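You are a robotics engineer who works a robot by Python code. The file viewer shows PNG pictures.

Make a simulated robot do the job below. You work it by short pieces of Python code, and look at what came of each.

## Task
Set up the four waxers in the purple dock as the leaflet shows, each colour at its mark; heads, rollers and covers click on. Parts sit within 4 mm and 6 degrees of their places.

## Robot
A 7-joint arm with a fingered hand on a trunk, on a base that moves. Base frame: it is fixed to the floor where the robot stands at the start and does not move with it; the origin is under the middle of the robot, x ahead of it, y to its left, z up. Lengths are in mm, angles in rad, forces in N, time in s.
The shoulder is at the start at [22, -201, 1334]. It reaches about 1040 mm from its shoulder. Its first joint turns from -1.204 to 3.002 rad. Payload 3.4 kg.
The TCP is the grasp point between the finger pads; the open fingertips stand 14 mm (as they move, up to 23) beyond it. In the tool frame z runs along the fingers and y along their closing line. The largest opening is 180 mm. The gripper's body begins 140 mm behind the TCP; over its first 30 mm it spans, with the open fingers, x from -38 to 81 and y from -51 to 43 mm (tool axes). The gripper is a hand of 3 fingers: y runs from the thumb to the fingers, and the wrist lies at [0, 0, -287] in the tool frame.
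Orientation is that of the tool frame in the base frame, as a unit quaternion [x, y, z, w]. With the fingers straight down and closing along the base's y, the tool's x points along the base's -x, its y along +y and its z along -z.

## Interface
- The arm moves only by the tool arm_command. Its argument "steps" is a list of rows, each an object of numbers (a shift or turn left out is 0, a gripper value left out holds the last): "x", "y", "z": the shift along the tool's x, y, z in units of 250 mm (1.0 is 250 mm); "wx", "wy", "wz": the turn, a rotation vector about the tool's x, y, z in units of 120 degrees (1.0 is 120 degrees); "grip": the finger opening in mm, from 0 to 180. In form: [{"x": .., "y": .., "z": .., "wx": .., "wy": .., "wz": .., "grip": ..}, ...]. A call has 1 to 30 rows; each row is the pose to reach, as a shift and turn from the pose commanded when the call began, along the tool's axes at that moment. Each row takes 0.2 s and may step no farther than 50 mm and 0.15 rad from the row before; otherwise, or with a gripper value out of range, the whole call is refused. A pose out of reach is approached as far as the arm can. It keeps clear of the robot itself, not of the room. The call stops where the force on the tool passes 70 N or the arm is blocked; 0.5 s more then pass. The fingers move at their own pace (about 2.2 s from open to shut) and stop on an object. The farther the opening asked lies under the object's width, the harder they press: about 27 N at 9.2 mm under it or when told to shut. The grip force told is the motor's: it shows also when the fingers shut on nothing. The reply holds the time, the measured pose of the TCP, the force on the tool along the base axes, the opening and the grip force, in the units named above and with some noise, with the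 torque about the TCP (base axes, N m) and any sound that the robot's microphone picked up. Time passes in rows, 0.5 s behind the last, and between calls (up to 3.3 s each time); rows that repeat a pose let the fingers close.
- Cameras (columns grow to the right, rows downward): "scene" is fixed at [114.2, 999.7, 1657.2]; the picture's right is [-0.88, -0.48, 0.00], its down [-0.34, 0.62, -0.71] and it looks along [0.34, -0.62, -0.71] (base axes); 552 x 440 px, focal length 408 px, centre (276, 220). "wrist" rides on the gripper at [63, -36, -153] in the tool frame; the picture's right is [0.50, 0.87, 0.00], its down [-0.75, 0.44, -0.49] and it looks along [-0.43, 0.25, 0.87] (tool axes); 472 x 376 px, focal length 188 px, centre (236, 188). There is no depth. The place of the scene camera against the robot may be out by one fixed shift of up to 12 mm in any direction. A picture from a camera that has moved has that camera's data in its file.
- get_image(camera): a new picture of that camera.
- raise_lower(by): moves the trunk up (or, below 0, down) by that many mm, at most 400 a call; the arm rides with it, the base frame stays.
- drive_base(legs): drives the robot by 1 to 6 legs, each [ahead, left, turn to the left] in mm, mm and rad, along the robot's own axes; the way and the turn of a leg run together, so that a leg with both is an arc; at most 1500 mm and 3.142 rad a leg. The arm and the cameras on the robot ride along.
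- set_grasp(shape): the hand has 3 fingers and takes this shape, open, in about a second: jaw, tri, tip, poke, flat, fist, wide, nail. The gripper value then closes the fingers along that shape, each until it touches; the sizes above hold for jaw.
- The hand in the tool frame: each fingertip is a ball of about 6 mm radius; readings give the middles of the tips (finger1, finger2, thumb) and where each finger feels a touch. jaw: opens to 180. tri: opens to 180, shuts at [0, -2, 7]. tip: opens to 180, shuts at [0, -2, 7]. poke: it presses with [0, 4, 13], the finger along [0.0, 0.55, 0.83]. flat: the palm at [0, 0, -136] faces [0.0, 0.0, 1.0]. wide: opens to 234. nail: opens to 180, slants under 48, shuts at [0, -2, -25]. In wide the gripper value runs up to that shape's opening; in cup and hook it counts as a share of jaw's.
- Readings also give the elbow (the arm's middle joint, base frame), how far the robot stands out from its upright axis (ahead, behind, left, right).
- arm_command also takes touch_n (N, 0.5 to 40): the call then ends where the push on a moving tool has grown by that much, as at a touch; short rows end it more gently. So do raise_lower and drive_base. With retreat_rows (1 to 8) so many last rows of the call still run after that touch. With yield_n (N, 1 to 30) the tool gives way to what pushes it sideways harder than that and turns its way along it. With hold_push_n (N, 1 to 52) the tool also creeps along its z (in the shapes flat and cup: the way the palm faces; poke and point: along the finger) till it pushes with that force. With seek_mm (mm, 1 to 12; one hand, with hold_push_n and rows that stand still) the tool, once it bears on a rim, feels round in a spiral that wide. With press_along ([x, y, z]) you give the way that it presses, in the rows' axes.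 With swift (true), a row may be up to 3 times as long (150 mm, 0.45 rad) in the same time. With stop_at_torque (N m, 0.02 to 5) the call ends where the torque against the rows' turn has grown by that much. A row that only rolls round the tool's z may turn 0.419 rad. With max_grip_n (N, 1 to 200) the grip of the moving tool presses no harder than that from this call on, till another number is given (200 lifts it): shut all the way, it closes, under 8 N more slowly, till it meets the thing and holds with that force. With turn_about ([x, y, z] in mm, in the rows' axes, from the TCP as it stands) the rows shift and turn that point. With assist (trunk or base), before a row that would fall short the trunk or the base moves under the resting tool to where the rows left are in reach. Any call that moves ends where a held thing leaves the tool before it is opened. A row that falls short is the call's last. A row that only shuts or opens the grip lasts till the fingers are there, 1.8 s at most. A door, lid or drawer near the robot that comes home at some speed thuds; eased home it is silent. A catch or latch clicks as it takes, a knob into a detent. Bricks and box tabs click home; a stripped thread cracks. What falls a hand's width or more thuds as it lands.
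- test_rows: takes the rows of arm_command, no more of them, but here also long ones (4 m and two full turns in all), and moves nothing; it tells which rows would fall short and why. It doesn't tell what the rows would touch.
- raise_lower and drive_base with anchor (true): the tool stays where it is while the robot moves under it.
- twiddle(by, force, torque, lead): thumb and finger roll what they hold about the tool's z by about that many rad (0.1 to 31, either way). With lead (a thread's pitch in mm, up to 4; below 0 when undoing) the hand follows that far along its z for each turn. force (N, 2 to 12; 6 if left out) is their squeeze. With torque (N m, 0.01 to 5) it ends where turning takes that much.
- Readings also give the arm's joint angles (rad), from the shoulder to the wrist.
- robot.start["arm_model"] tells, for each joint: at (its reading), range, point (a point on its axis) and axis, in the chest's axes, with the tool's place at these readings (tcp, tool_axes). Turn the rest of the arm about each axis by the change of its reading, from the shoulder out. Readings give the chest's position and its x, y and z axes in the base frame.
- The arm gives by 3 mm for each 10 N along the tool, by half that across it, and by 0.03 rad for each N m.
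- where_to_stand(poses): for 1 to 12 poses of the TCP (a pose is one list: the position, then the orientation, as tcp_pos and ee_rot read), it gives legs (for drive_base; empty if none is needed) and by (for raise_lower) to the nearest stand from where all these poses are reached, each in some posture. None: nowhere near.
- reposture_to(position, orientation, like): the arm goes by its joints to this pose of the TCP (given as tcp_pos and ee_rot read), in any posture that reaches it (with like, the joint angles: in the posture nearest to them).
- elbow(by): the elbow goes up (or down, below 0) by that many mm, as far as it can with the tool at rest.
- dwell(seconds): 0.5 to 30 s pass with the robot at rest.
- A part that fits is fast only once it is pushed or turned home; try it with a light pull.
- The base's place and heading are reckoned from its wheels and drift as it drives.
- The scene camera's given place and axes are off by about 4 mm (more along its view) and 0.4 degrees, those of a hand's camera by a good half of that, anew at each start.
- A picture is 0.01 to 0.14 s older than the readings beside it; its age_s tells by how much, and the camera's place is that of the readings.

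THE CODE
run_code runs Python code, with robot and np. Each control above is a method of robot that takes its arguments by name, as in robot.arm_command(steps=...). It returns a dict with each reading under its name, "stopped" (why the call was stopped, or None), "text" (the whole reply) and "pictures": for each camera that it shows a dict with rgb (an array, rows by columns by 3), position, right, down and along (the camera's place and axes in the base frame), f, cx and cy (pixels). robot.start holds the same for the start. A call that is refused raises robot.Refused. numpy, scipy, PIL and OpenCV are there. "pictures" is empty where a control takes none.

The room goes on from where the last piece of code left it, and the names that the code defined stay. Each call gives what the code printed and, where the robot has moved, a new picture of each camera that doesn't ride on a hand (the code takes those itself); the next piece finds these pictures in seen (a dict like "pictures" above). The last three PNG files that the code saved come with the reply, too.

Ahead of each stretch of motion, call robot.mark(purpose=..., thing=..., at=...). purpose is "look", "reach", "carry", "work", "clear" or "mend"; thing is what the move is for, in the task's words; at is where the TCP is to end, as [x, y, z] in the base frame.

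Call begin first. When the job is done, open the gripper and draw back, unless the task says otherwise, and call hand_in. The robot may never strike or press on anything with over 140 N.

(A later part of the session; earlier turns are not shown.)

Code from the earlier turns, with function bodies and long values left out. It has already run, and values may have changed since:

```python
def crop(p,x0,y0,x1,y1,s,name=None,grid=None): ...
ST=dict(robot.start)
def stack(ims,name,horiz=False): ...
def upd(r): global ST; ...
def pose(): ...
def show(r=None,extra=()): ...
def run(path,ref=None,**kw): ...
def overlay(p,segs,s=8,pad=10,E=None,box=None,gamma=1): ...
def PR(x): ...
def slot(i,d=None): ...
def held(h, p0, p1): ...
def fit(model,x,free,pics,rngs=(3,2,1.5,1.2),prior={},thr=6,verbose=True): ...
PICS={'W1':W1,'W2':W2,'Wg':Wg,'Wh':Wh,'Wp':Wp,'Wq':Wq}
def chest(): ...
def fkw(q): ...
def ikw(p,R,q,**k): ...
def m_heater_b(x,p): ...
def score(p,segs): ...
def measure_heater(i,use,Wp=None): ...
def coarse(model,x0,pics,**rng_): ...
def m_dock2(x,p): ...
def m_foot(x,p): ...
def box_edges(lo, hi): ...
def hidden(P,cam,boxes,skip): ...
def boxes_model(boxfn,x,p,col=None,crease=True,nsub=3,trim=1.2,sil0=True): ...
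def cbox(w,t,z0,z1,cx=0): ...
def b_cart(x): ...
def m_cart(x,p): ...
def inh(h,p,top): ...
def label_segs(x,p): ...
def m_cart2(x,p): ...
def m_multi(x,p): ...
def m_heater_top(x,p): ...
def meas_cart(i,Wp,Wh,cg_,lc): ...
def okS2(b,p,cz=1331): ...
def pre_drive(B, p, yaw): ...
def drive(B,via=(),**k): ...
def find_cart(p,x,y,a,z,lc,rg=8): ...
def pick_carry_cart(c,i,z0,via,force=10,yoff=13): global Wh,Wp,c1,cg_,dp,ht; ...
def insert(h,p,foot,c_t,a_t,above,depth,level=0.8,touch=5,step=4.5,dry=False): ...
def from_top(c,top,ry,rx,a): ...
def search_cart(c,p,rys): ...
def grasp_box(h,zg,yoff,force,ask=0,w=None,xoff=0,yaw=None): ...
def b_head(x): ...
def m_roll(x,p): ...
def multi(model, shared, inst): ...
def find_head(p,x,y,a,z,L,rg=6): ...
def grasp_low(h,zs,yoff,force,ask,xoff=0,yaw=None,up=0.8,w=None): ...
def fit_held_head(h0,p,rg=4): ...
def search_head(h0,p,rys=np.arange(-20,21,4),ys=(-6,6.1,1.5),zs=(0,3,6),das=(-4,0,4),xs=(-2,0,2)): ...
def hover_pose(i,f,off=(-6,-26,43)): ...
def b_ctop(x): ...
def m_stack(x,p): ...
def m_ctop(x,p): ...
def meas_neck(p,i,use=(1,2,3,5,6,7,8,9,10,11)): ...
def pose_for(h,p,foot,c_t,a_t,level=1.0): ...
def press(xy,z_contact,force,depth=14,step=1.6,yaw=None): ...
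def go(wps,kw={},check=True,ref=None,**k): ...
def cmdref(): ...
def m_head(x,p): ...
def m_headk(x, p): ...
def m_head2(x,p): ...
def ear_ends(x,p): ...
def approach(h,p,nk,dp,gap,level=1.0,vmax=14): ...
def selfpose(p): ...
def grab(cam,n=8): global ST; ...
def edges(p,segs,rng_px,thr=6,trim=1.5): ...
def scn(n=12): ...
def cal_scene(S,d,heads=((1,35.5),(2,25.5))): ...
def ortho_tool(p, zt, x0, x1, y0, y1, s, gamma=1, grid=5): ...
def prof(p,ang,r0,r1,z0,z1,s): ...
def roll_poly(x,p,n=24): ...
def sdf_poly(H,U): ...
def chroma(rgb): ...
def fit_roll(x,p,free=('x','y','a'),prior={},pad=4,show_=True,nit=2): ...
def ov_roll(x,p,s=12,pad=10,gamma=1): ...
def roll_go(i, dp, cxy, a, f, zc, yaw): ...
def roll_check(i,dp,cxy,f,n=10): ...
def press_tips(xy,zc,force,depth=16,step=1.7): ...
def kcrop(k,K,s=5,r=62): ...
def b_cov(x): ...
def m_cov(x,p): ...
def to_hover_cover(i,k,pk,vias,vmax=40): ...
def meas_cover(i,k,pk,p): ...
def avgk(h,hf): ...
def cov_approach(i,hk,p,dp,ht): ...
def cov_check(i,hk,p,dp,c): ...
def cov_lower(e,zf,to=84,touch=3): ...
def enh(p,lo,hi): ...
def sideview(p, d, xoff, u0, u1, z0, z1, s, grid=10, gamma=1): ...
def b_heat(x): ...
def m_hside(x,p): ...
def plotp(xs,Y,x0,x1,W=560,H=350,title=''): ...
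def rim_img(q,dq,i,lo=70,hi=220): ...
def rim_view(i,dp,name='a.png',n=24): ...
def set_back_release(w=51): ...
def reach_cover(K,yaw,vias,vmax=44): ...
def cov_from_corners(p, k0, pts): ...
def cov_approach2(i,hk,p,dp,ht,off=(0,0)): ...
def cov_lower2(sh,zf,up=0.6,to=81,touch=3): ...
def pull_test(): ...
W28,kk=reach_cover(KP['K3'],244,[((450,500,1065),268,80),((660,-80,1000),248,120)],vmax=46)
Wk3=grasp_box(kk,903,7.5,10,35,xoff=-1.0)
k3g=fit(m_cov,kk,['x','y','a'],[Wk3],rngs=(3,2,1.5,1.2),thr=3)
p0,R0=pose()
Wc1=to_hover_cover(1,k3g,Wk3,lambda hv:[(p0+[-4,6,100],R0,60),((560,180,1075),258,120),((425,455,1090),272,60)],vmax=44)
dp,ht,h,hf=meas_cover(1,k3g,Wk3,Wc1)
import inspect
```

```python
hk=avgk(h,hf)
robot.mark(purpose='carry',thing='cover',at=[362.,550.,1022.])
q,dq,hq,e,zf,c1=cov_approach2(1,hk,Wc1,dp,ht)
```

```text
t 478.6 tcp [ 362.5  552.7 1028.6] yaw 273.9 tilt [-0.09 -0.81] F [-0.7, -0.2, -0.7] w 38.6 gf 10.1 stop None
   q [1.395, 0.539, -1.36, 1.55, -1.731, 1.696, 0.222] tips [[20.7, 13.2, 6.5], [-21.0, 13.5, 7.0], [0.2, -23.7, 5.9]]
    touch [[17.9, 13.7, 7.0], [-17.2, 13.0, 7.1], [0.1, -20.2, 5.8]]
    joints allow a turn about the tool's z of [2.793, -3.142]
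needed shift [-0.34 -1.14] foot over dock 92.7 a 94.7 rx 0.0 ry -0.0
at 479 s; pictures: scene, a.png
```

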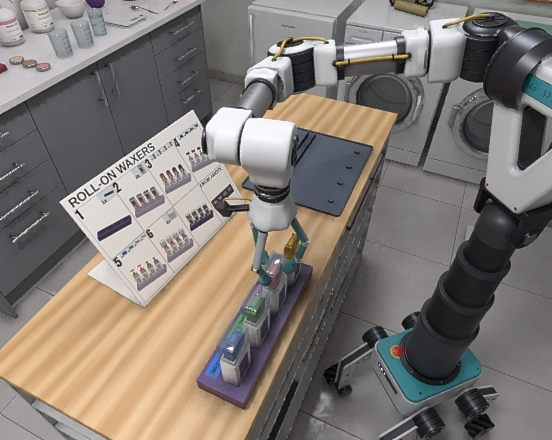

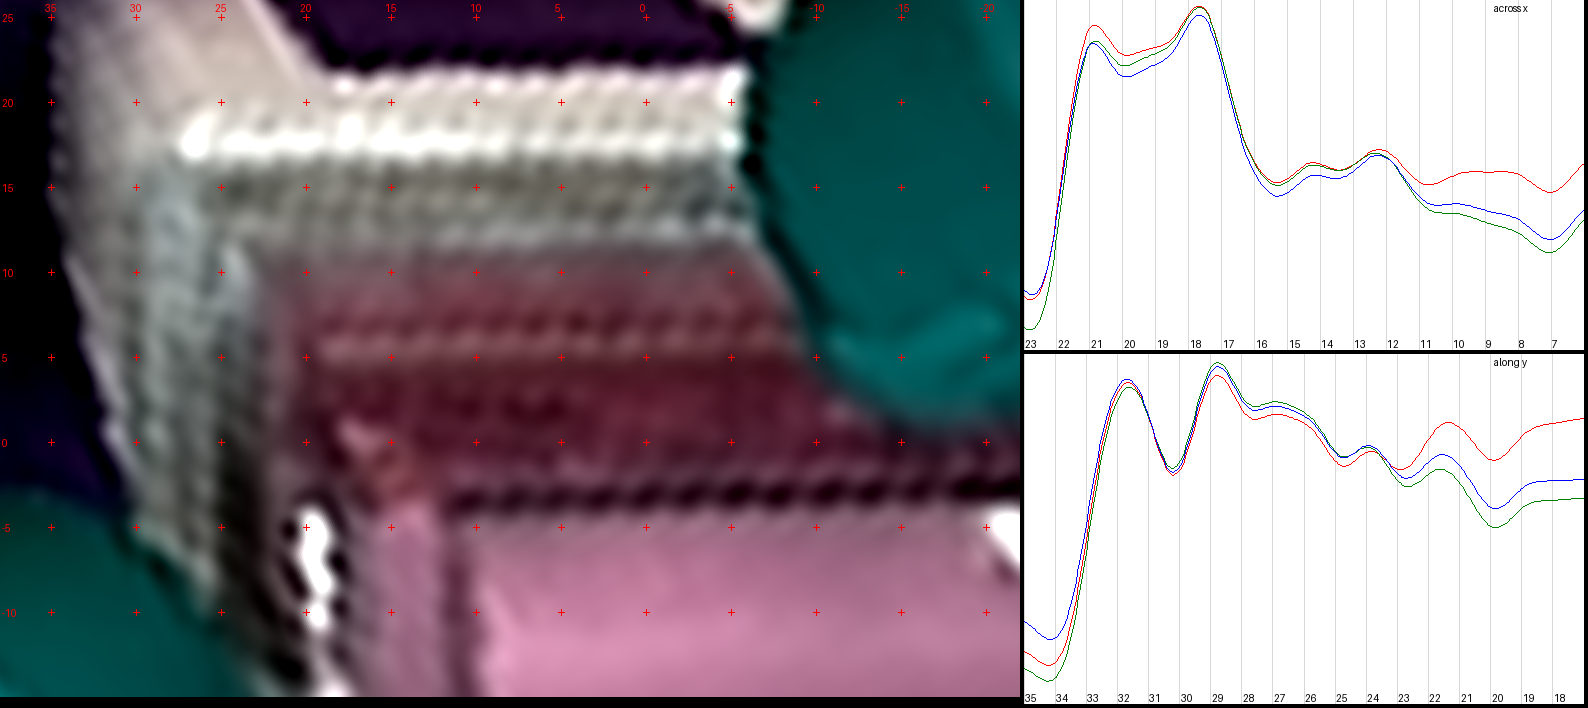

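```python
r=cov_lower2(e,zf,up=0.8)
p0,R0=pose()
q2=grab('wrist',8);dq2=fit(m_dock2,{**dp,'use':()},['x','y','z','a'],[q2],rngs=(3,2,1.2),verbose=False)
hq2=held(hk,Wc1,q2);print('foot over dock',PR(hq2)[0]-slot(1,dq2))
rim_img(q2,dq2,1).save('a.png')
```

```text
t 480.4 tcp [ 361.3  552.4 1026.1] yaw 273.9 tilt [ 0.03 -0.8 ] F [-0.2, -0.9, 1.1] w 39.6 gf 10.1 stop stopped in row 7: the force on the tool changed by as much as was asked; the commanded pose now lies on the row's line, as far along as the tool got
   q [1.393, 0.539, -1.361, 1.553, -1.733, 1.695, 0.225] tips [[20.7, 13.2, 6.5], [-21.0, 13.5, 7.0], [0.2, -23.7, 5.9]]
    touch [[18.4, 13.0, 7.2], [-17.4, 13.3, 7.0], [0.5, -20.5, 6.2]]
    joints allow a turn about the tool's z of [2.793, -3.142]
    stopped in row 7 the force on the tool changed by as much as was asked; the commanded pose now lies on the row's line, as far along as the tool got
foot over dock [-1.34  0.93 90.73]
at 480 s; pictures: scene, a.png
```

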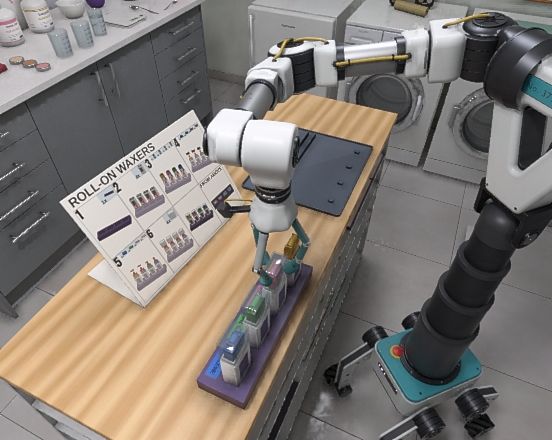

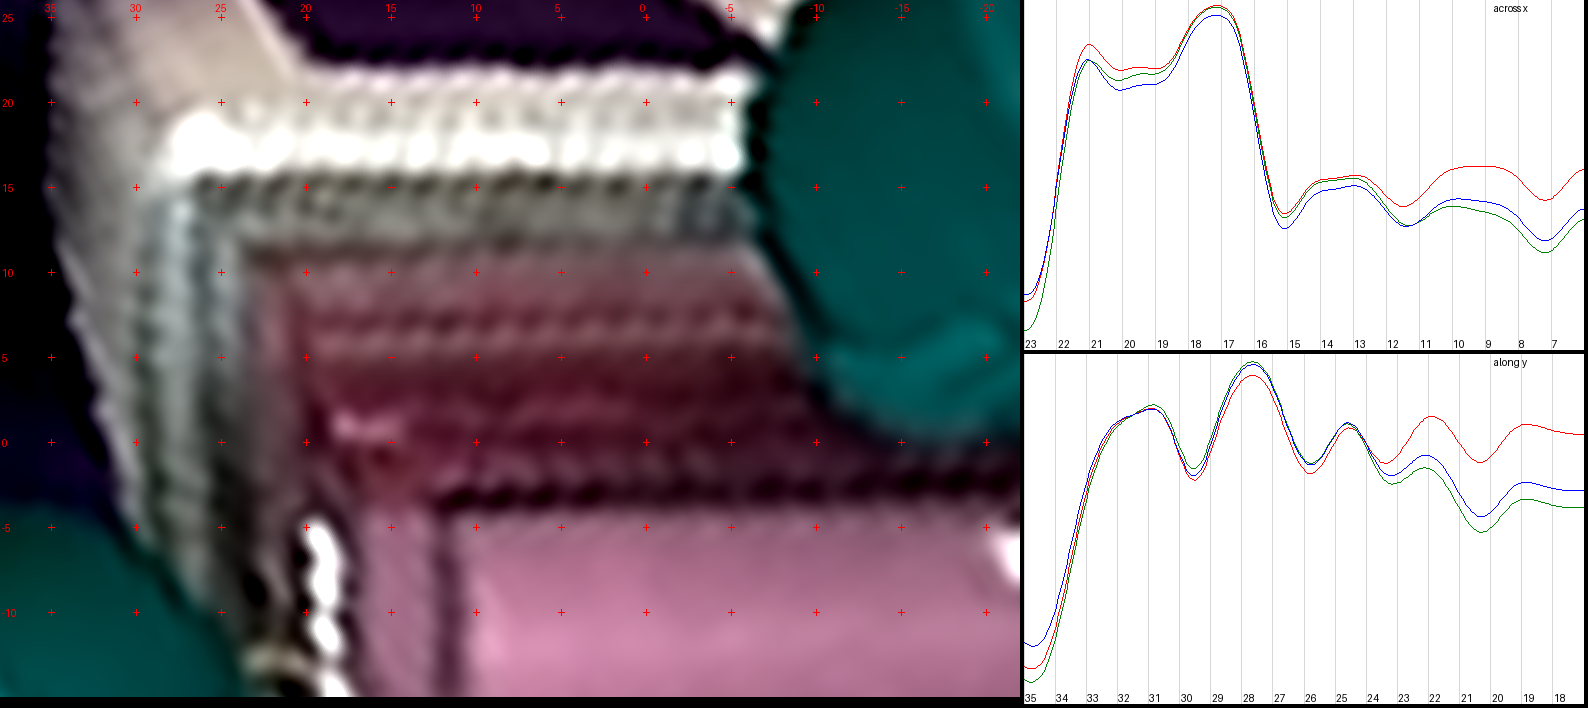

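```python
robot.mark(purpose='work',thing='cover',at=[362.,552.,1019.])
r=upd(robot.arm_command(steps=[dict(x=0.)]*2,hold_push_n=18,seek_mm=3.5))
print(r['text'] if isinstance(r,dict) else ST['text'])
```

```text
time_s: 497.2
tcp_pos: [360.0, 550.7, 1023.9]
ee_rot: [0.999, 0.036, 0.001, 0.004]
force: [0.4, 0.6, 6.1]
mean force: [-0.28, -0.01, 5.79]
ft_torque: [-0.05, -0.12, 0.04]
grip_width: 40.0
gripper_force: 10.3
shape: jaw
fingertips: [[20.5, 12.8, 5.9], [-21.1, 14.7, 6.9], [-0.6, -23.0, 6.2]]
touch: [[17.1, 13.3, 5.9], [-17.8, 13.8, 6.1], [0.6, -20.0, 6.0]]
joint angles: [1.386, 0.545, -1.36, 1.564, -1.738, 1.689, 0.229]
elbow: [492.8, 225.8, 1280.2]
joints allow a turn about the tool's z of: [2.793, -3.142]
the tool went since the first touch: [-0.9, -1.7, -1.7]
trunk travel left (down, up): [-445.0, 97.0]
robot x, y, heading: [-30.0, 184.7, 0.876]
stands out: [635.0, 287.0, 253.0, 456.0]
chest position: [-21.4, 187.9, 1338.6]
chest axes: [[0.6391, 0.7691, -0.008], [-0.7691, 0.6392, 0.0028], [0.0073, 0.0043, 1.0]]
at 497 s; pictures: scene
```

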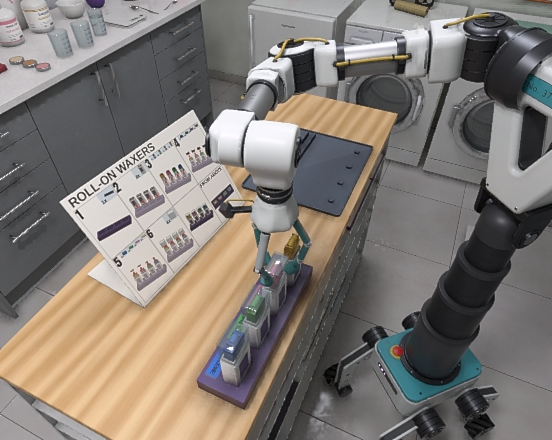

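```python
q3=grab('wrist',14);dq3=fit(m_dock2,{**dp,'use':()},['x','y','z','a'],[q3],rngs=(3,2,1.2),verbose=False)
hq3=held(hk,Wc1,q3);print('foot over dock',PR(hq3)[0]-slot(1,dq3))
rim_img(q3,dq3,1).save('a.png')
stack([crop(q2,185,85,300,230,7),crop(q3,185,85,300,230,7)],'b.png',True)
```

```text
foot over dock [-2.49 -0.95 88.28]
at 497 s; pictures: a.png, b.png
```

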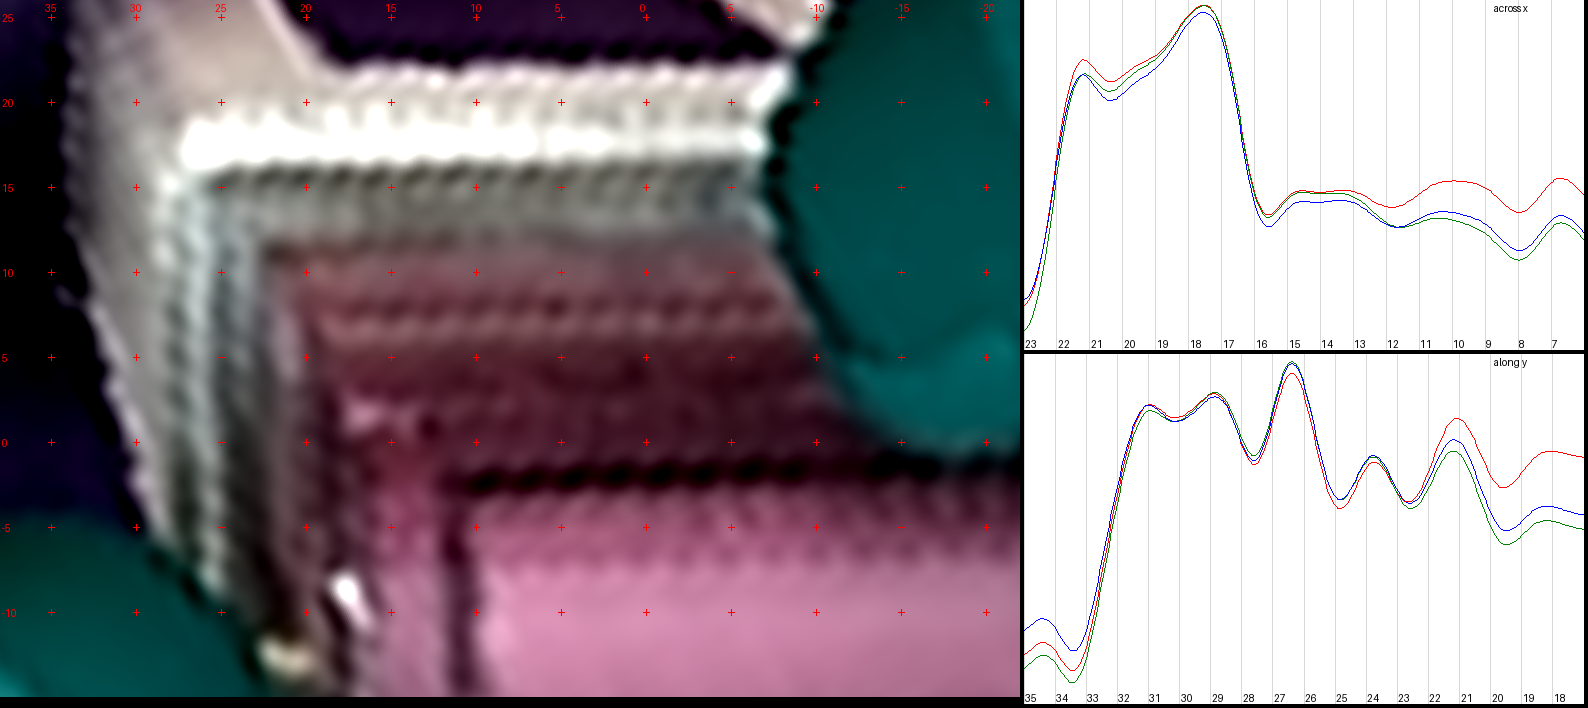

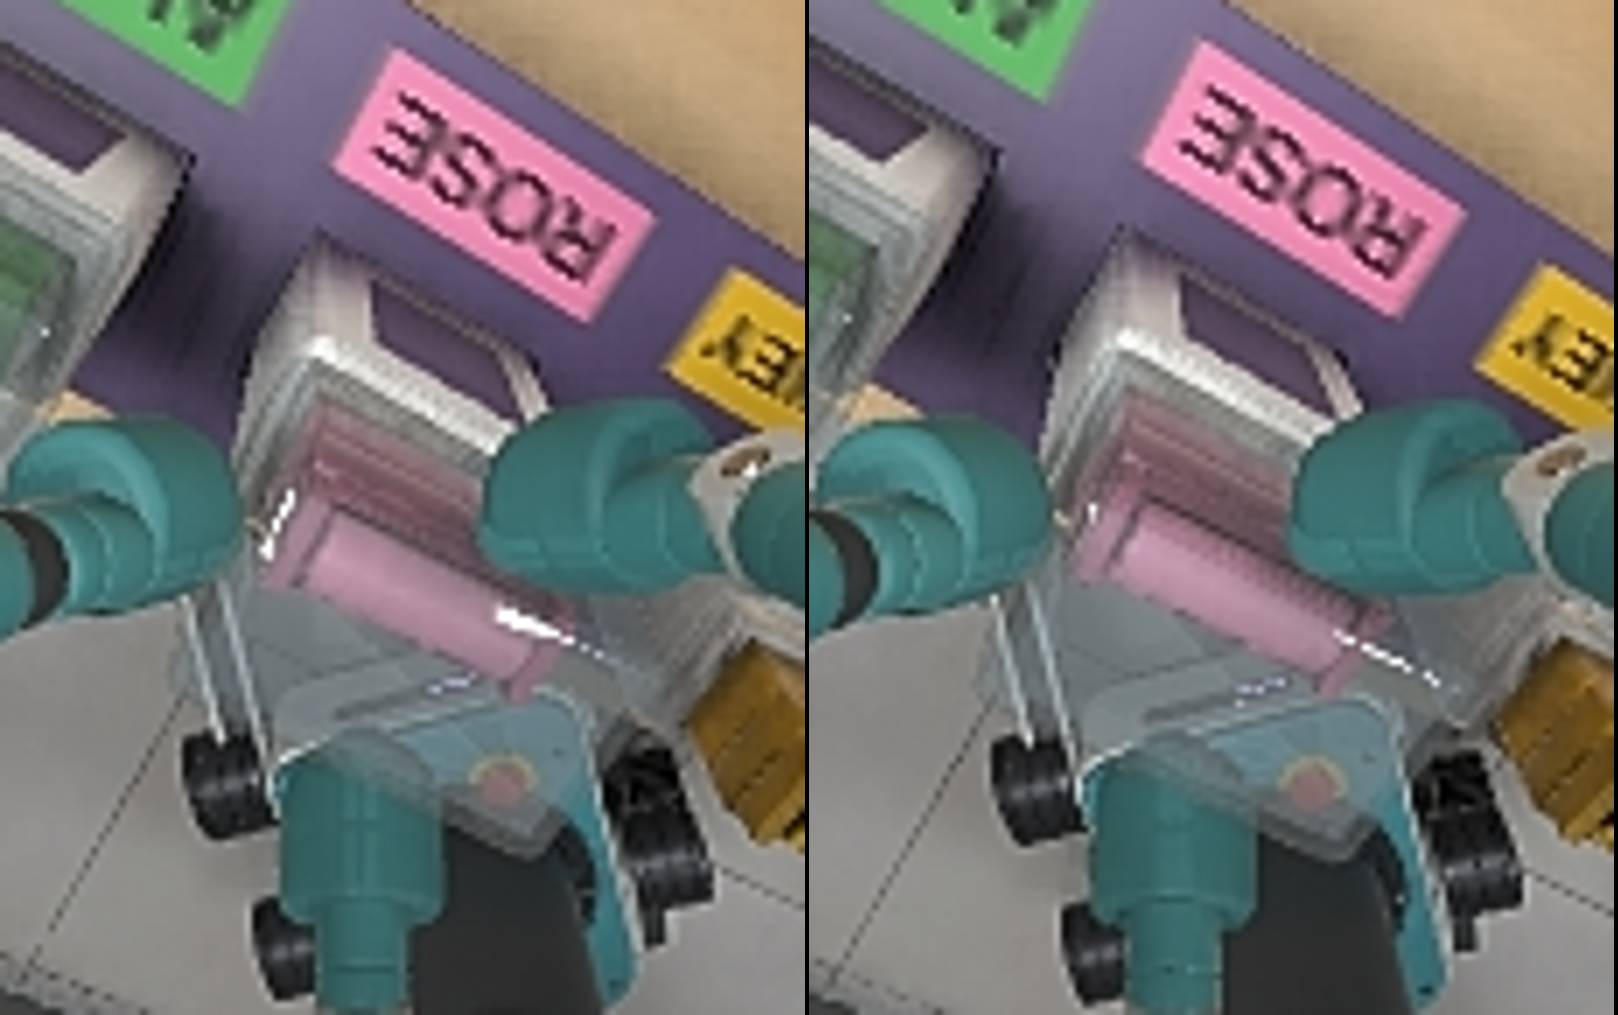

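```python
def pv(d):return {k:round(float(v),2) for k,v in d.items() if k in('x','y','z','a','rx','ry')}
for nm,qq,dd in(('q',q,dq),('q2',q2,dq2),('q3',q3,dq3)):
    h0=held(hk,Wc1,qq)
    hh=fit(m_cov,h0,['x','y','z','a','rx','ry'],[qq],rngs=(2,1.5,1.2,1),prior={'rx':3,'ry':3,'x':3,'y':3,'a':2,'z':3},thr=3,verbose=False)
    print(nm,pv(h0),pv(hh),'foot-slot',PR(hh)[0]-slot(1,dd))
stack([overlay(q3,m_cov(hh,q3),9,E=hh['_E'][0]),overlay(q3,m_cov(h0,q3),9)],'a.png',True)
```

```text
q {'rx': 0.03, 'ry': -0.03, 'x': 361.35, 'y': 544.28, 'z': 975.9, 'a': 94.69} {'rx': 0.95, 'ry': 0.75, 'x': 361.4, 'y': 544.35, 'z': 977.31, 'a': 94.98} foot-slot [ 0.06  1.67 94.11]
q2 {'rx': 0.06, 'ry': 0.17, 'x': 360.62, 'y': 542.88, 'z': 974.29, 'a': 94.6} {'rx': 0.81, 'ry': 1.61, 'x': 361.17, 'y': 542.58, 'z': 976.65, 'a': 94.76} foot-slot [-0.79  0.63 93.09]
q3 {'rx': -0.14, 'ry': -0.2, 'x': 358.94, 'y': 541.84, 'z': 972.07, 'a': 94.61} {'rx': -2.51, 'ry': 2.89, 'x': 360.73, 'y': 539.73, 'z': 972.56, 'a': 94.91} foot-slot [-0.7  -3.06 88.78]
at 497 s; pictures: a.png
```

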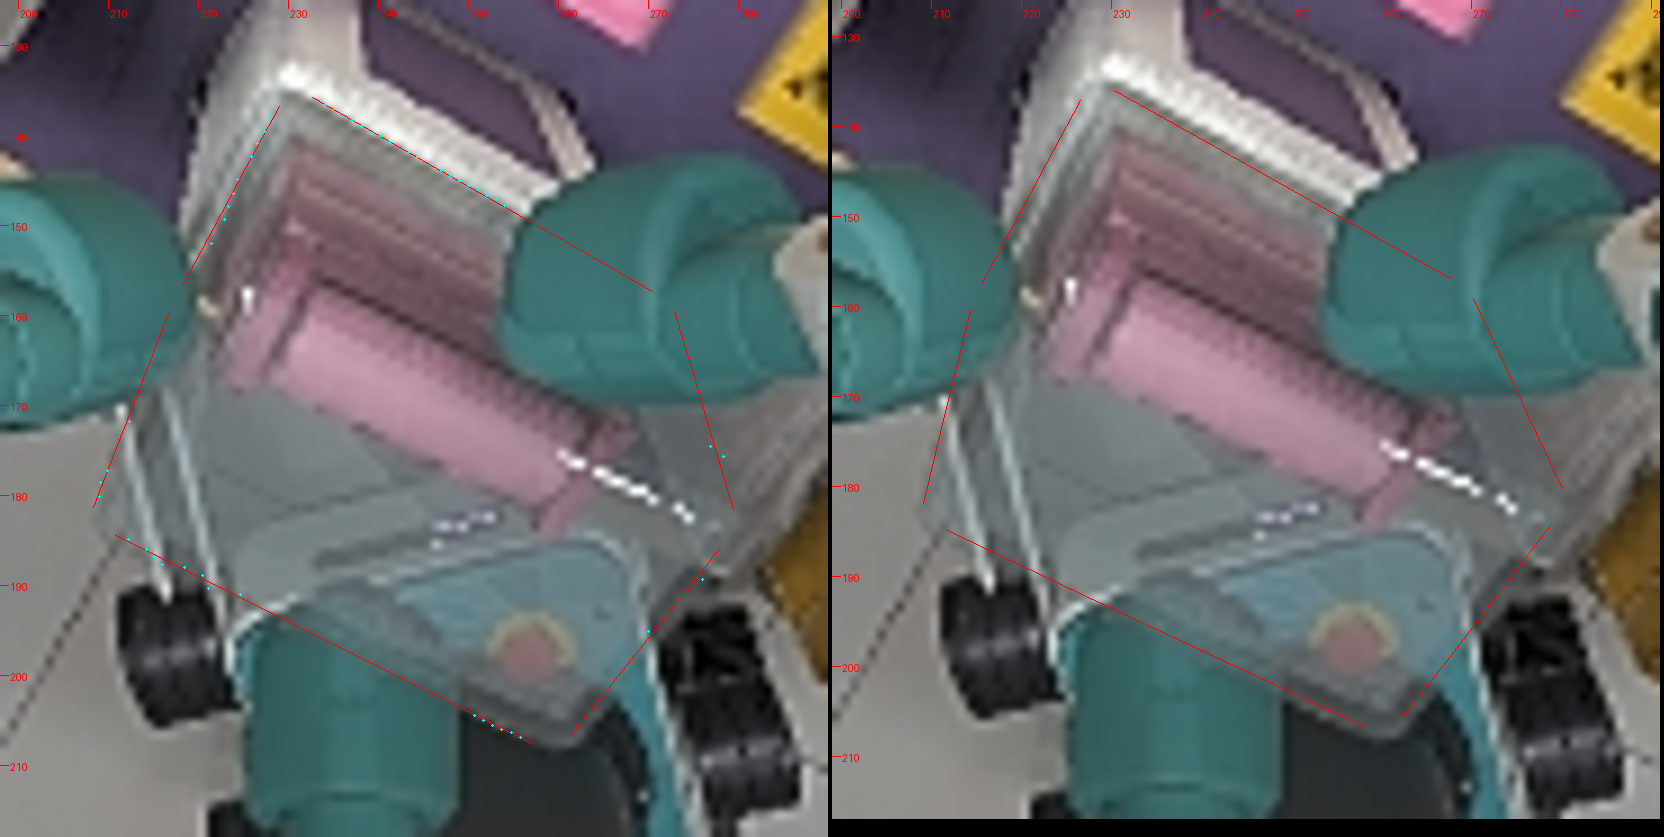

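```python
def g2h(x):
    _,R=PR({**x,'x':0,'y':0,'z':0});c=np.array([x['gx'],x['gy'],x['gz']])-R@[0,0,x['d']]
    return {**x,'x':c[0],'y':c[1],'z':c[2]}
def m_covg(x,p): return m_cov(g2h(x),p)
def fit_g(h0,qq,d0=47.0,pr=0.5,rngs=(2,1.5,1.2,1),d=None):
    c,R=PR(h0);g=c+R@[0,0,d0]
    x={**h0,'gx':g[0],'gy':g[1],'gz':g[2],'d':d or d0}
    x=fit(m_covg,x,['gx','gy','d','a','rx','ry'],[qq],rngs=rngs,prior={'gx':pr,'gy':pr,'d':3,'a':1.5,'rx':4,'ry':4},thr=3,verbose=False)
    o=g2h(x);o['gt']=qq['R'].T@(np.array([x['gx'],x['gy'],x['gz']])-qq['tcp']);return o
for nm,qq,dd in(('Wc1',Wc1,dp),('q',q,dq),('q2',q2,dq2),('q3',q3,dq3)):
    hh=fit_g(held(hk,Wc1,qq),qq)
    print(nm,pv(hh),'d %.1f'%hh['d'],'g in tool',hh['gt'],'foot-slot',PR(hh)[0]-slot(1,dd),len(hh['_E'][0]))
stack([overlay(q3,m_cov(hh,q3),12,E=hh['_E'][0])],'a.png',True)
```

```text
Wc1 {'rx': -2.25, 'ry': -1.79, 'x': 356.8, 'y': 532.85, 'z': 1028.41, 'a': 94.34} d 45.4 g in tool [-0.28  9.01  6.46] foot-slot [ -5.15  -9.89 146.05] 64
q {'rx': 0.14, 'ry': 0.07, 'x': 361.31, 'y': 544.37, 'z': 976.46, 'a': 95.19} d 46.4 g in tool [-1.06  9.26  6.46] foot-slot [-0.03  1.69 93.27] 58
q2 {'rx': -0.02, 'ry': 0.94, 'x': 360.86, 'y': 542.38, 'z': 974.99, 'a': 94.62} d 46.3 g in tool [-0.99  9.32  6.46] foot-slot [-1.1   0.43 91.43] 54
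q3 {'rx': -1.95, 'ry': 2.4, 'x': 361.07, 'y': 539.86, 'z': 974.22, 'a': 94.89} d 44.9 g in tool [-0.58  9.53  6.47] foot-slot [-0.35 -2.94 90.44] 60
at 497 s; pictures: a.png
```

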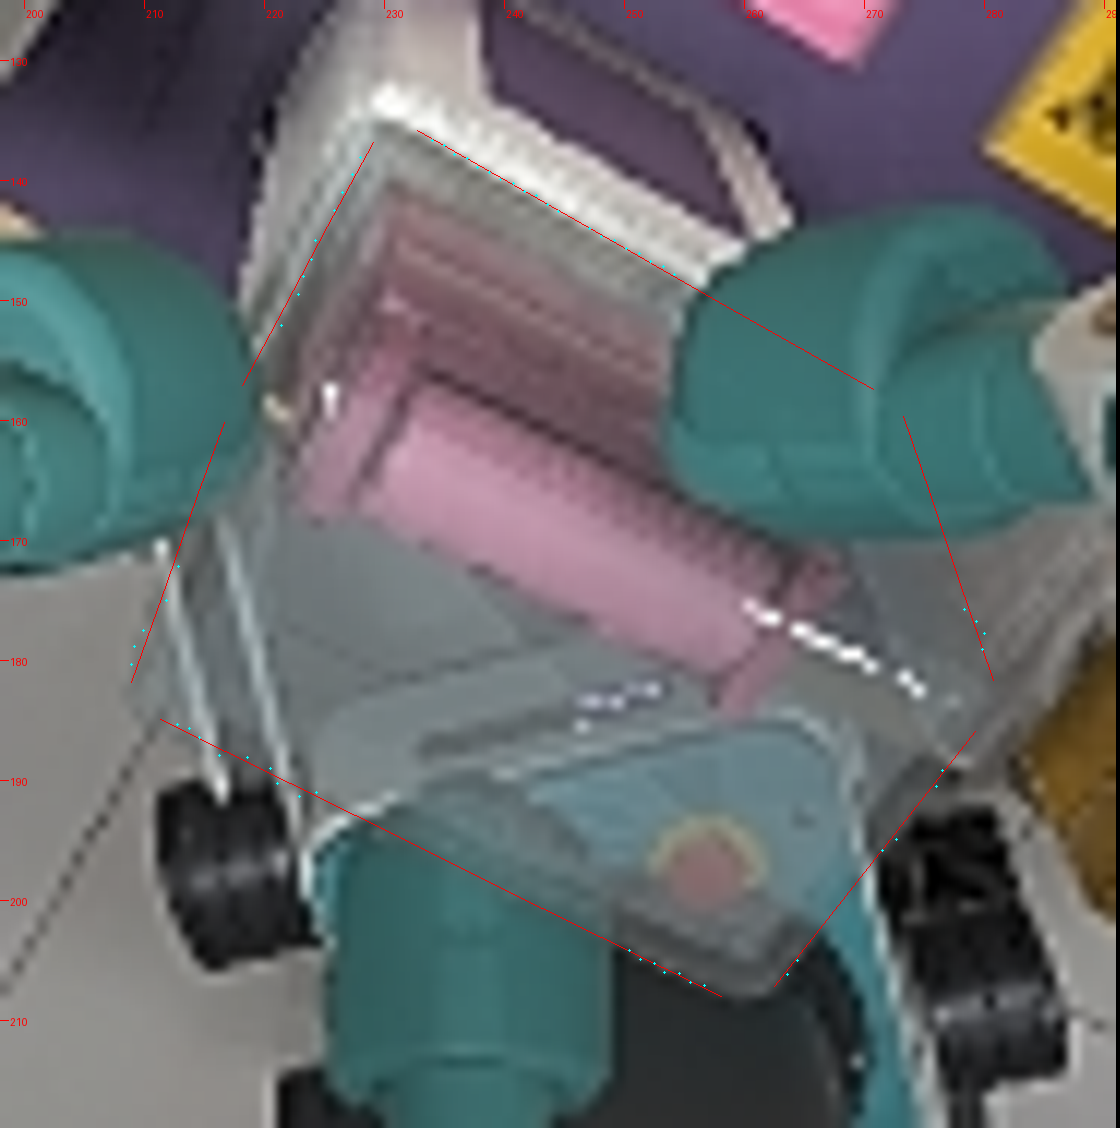

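```python
robot.mark(purpose='mend',thing='cover',at=[361.8,552.3,1029.])
p0,R0=pose();print(p0,ST['tcp_pos'])
pa=p0+[0,0,3];pb=np.array([361.6,552.3,1029.])
r=run([(pa,R0,None),(pb,R0,None),(pb,R0,None),(pb,R0,None)]);show(r)
q4=grab('wrist',20);dq4=fit(m_dock2,{**dp,'use':()},['x','y','z','a'],[q4],rngs=(3,2,1.2),verbose=False)
hh=fit_g(held(hk,Wc1,q4),q4,d=45.5)
print(pv(hh),'d %.1f'%hh['d'],'g in tool',hh['gt'],'foot-slot',PR(hh)[0]-slot(1,dq4),len(hh['_E'][0]))
rim_img(q4,dq4,1).save('a.png')
stack([overlay(q4,m_cov(hh,q4),10,E=hh['_E'][0]),crop(q4,198,125,292,220,10)],'b.png',True)
```

```text
[ 359.28  551.2  1025.46] [359.28019269854303, 551.200230641239, 1025.4601454583042]
t 498.5 tcp [ 363.9  550.8 1025.4] yaw 274.1 tilt [ 0.02 -0.57] F [-0.3, 1.0, 3.3] w 39.3 gf 10.1 stop None
   q [1.388, 0.546, -1.36, 1.559, -1.735, 1.691, 0.222] tips [[20.5, 12.8, 5.9], [-21.1, 14.7, 6.9], [-0.6, -23.0, 6.2]]
    mean force [-0.57, 0.77, 3.17]
    touch [[17.6, 12.5, 7.5], [-18.0, 13.7, 7.4], [0.7, -19.0, 6.7]]
    joints allow a turn about the tool's z of [2.793, -3.142]
{'rx': -1.39, 'ry': 2.54, 'x': 364.79, 'y': 540.24, 'z': 974.77, 'a': 96.1} d 45.1 g in tool [-0.81  9.56  6.47] foot-slot [ 1.73 -2.64 91.28] 62
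at 499 s; pictures: scene, a.png, b.png
```

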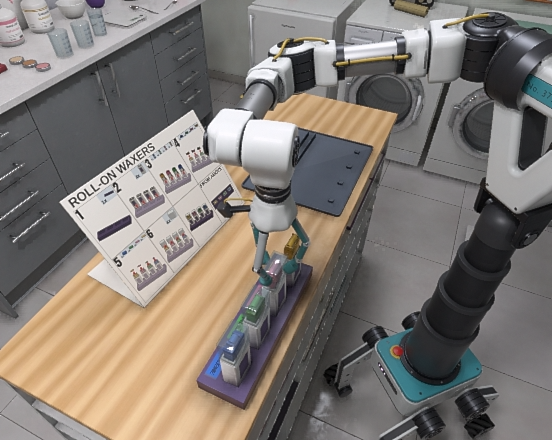

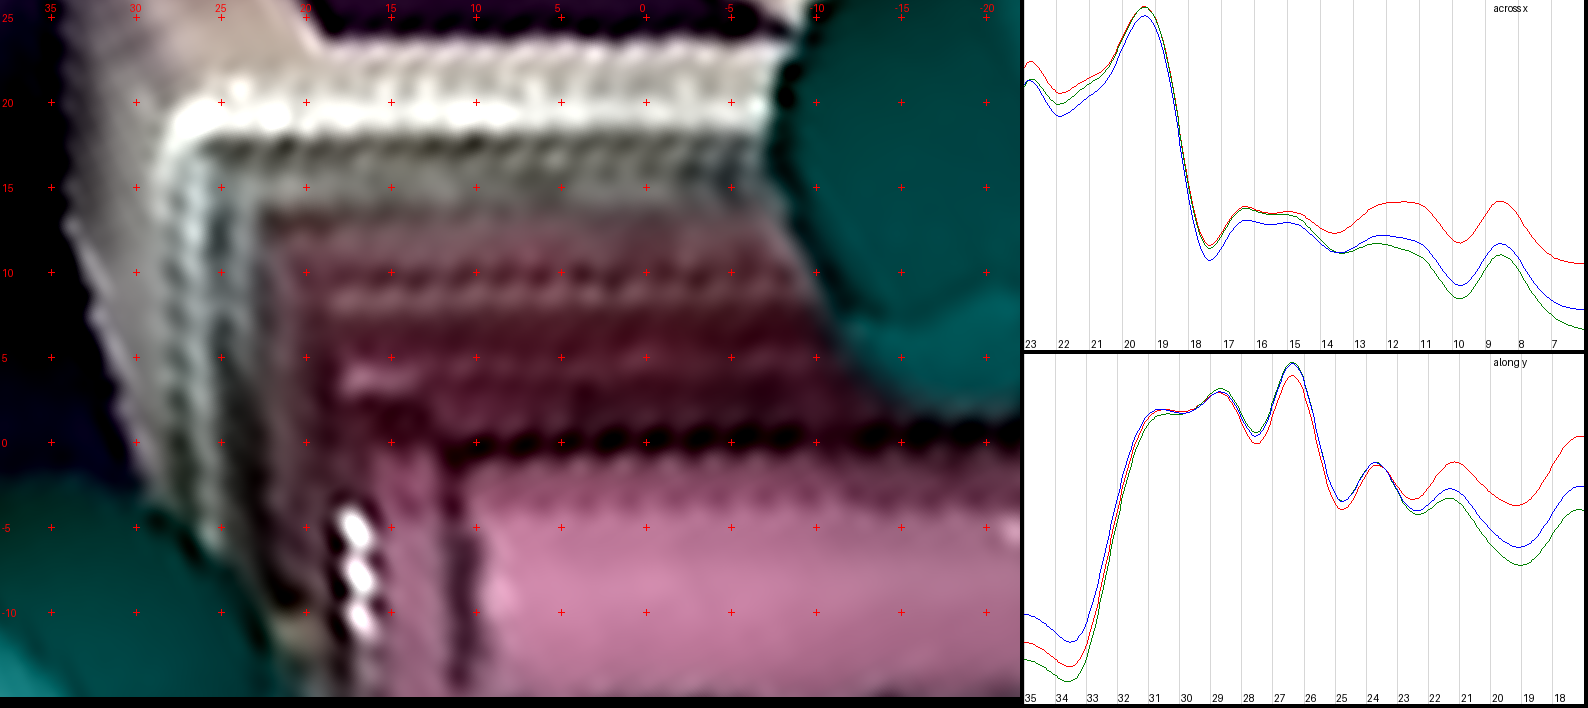

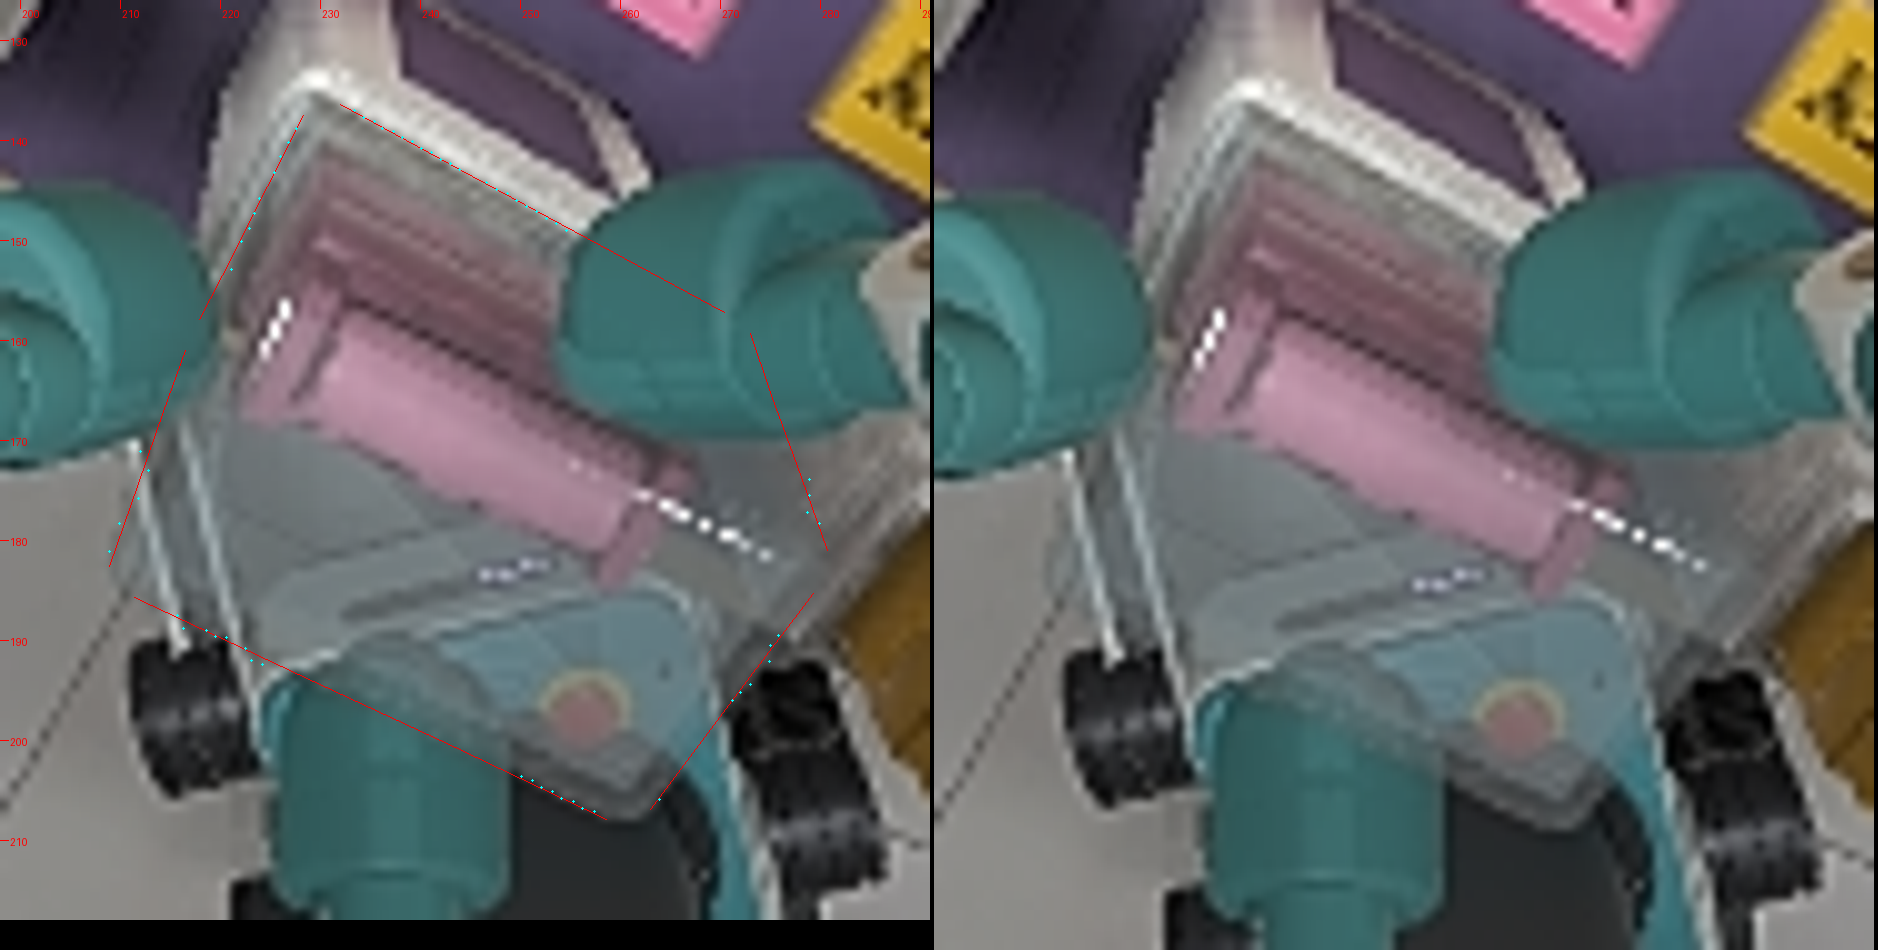

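```python
p0,R0=pose();print(p0)
pa=p0+[-1.2,0.3,3];pb=p0+[-2.2,1.8,5.5]
r=run([(pa,R0,None),(pb,R0,None),(pb,R0,None),(pb,R0,None)]);show(r)
q4=grab('wrist',20);dq4=fit(m_dock2,{**dp,'use':()},['x','y','z','a'],[q4],rngs=(3,2,1.2),verbose=False)
hh=fit_g(held(hk,Wc1,q4),q4,d=45.5)
print(pv(hh),'d %.1f'%hh['d'],'g in tool',hh['gt'],'foot-slot',PR(hh)[0]-slot(1,dq4),len(hh['_E'][0]))
rim_img(q4,dq4,1).save('a.png')
stack([overlay(q4,m_cov(hh,q4),10,E=hh['_E'][0]),crop(q4,198,125,292,220,10)],'b.png',True)
```

```text
[ 363.62  551.77 1026.15]
t 500.0 tcp [ 361.7  552.7 1029.4] yaw 274.0 tilt [ 0.02 -0.69] F [0.5, 0.0, -0.7] w 39.8 gf 10.2 stop None
   q [1.395, 0.541, -1.356, 1.553, -1.731, 1.698, 0.223] tips [[21.5, 13.5, 6.9], [-20.8, 14.3, 5.5], [-0.6, -23.0, 6.2]]
    mean force [-0.15, 0.03, -0.5]
    touch [[18.1, 12.7, 6.7], [-16.5, 14.4, 5.6], [-0.2, -18.9, 6.0]]
    joints allow a turn about the tool's z of [2.793, -3.142]
{'rx': -0.23, 'ry': 0.36, 'x': 361.16, 'y': 543.12, 'z': 979.15, 'a': 95.29} d 45.2 g in tool [-0.8   9.73  6.47] foot-slot [ 0.32  0.25 95.26] 63
at 500 s; pictures: scene, a.png, b.png
```

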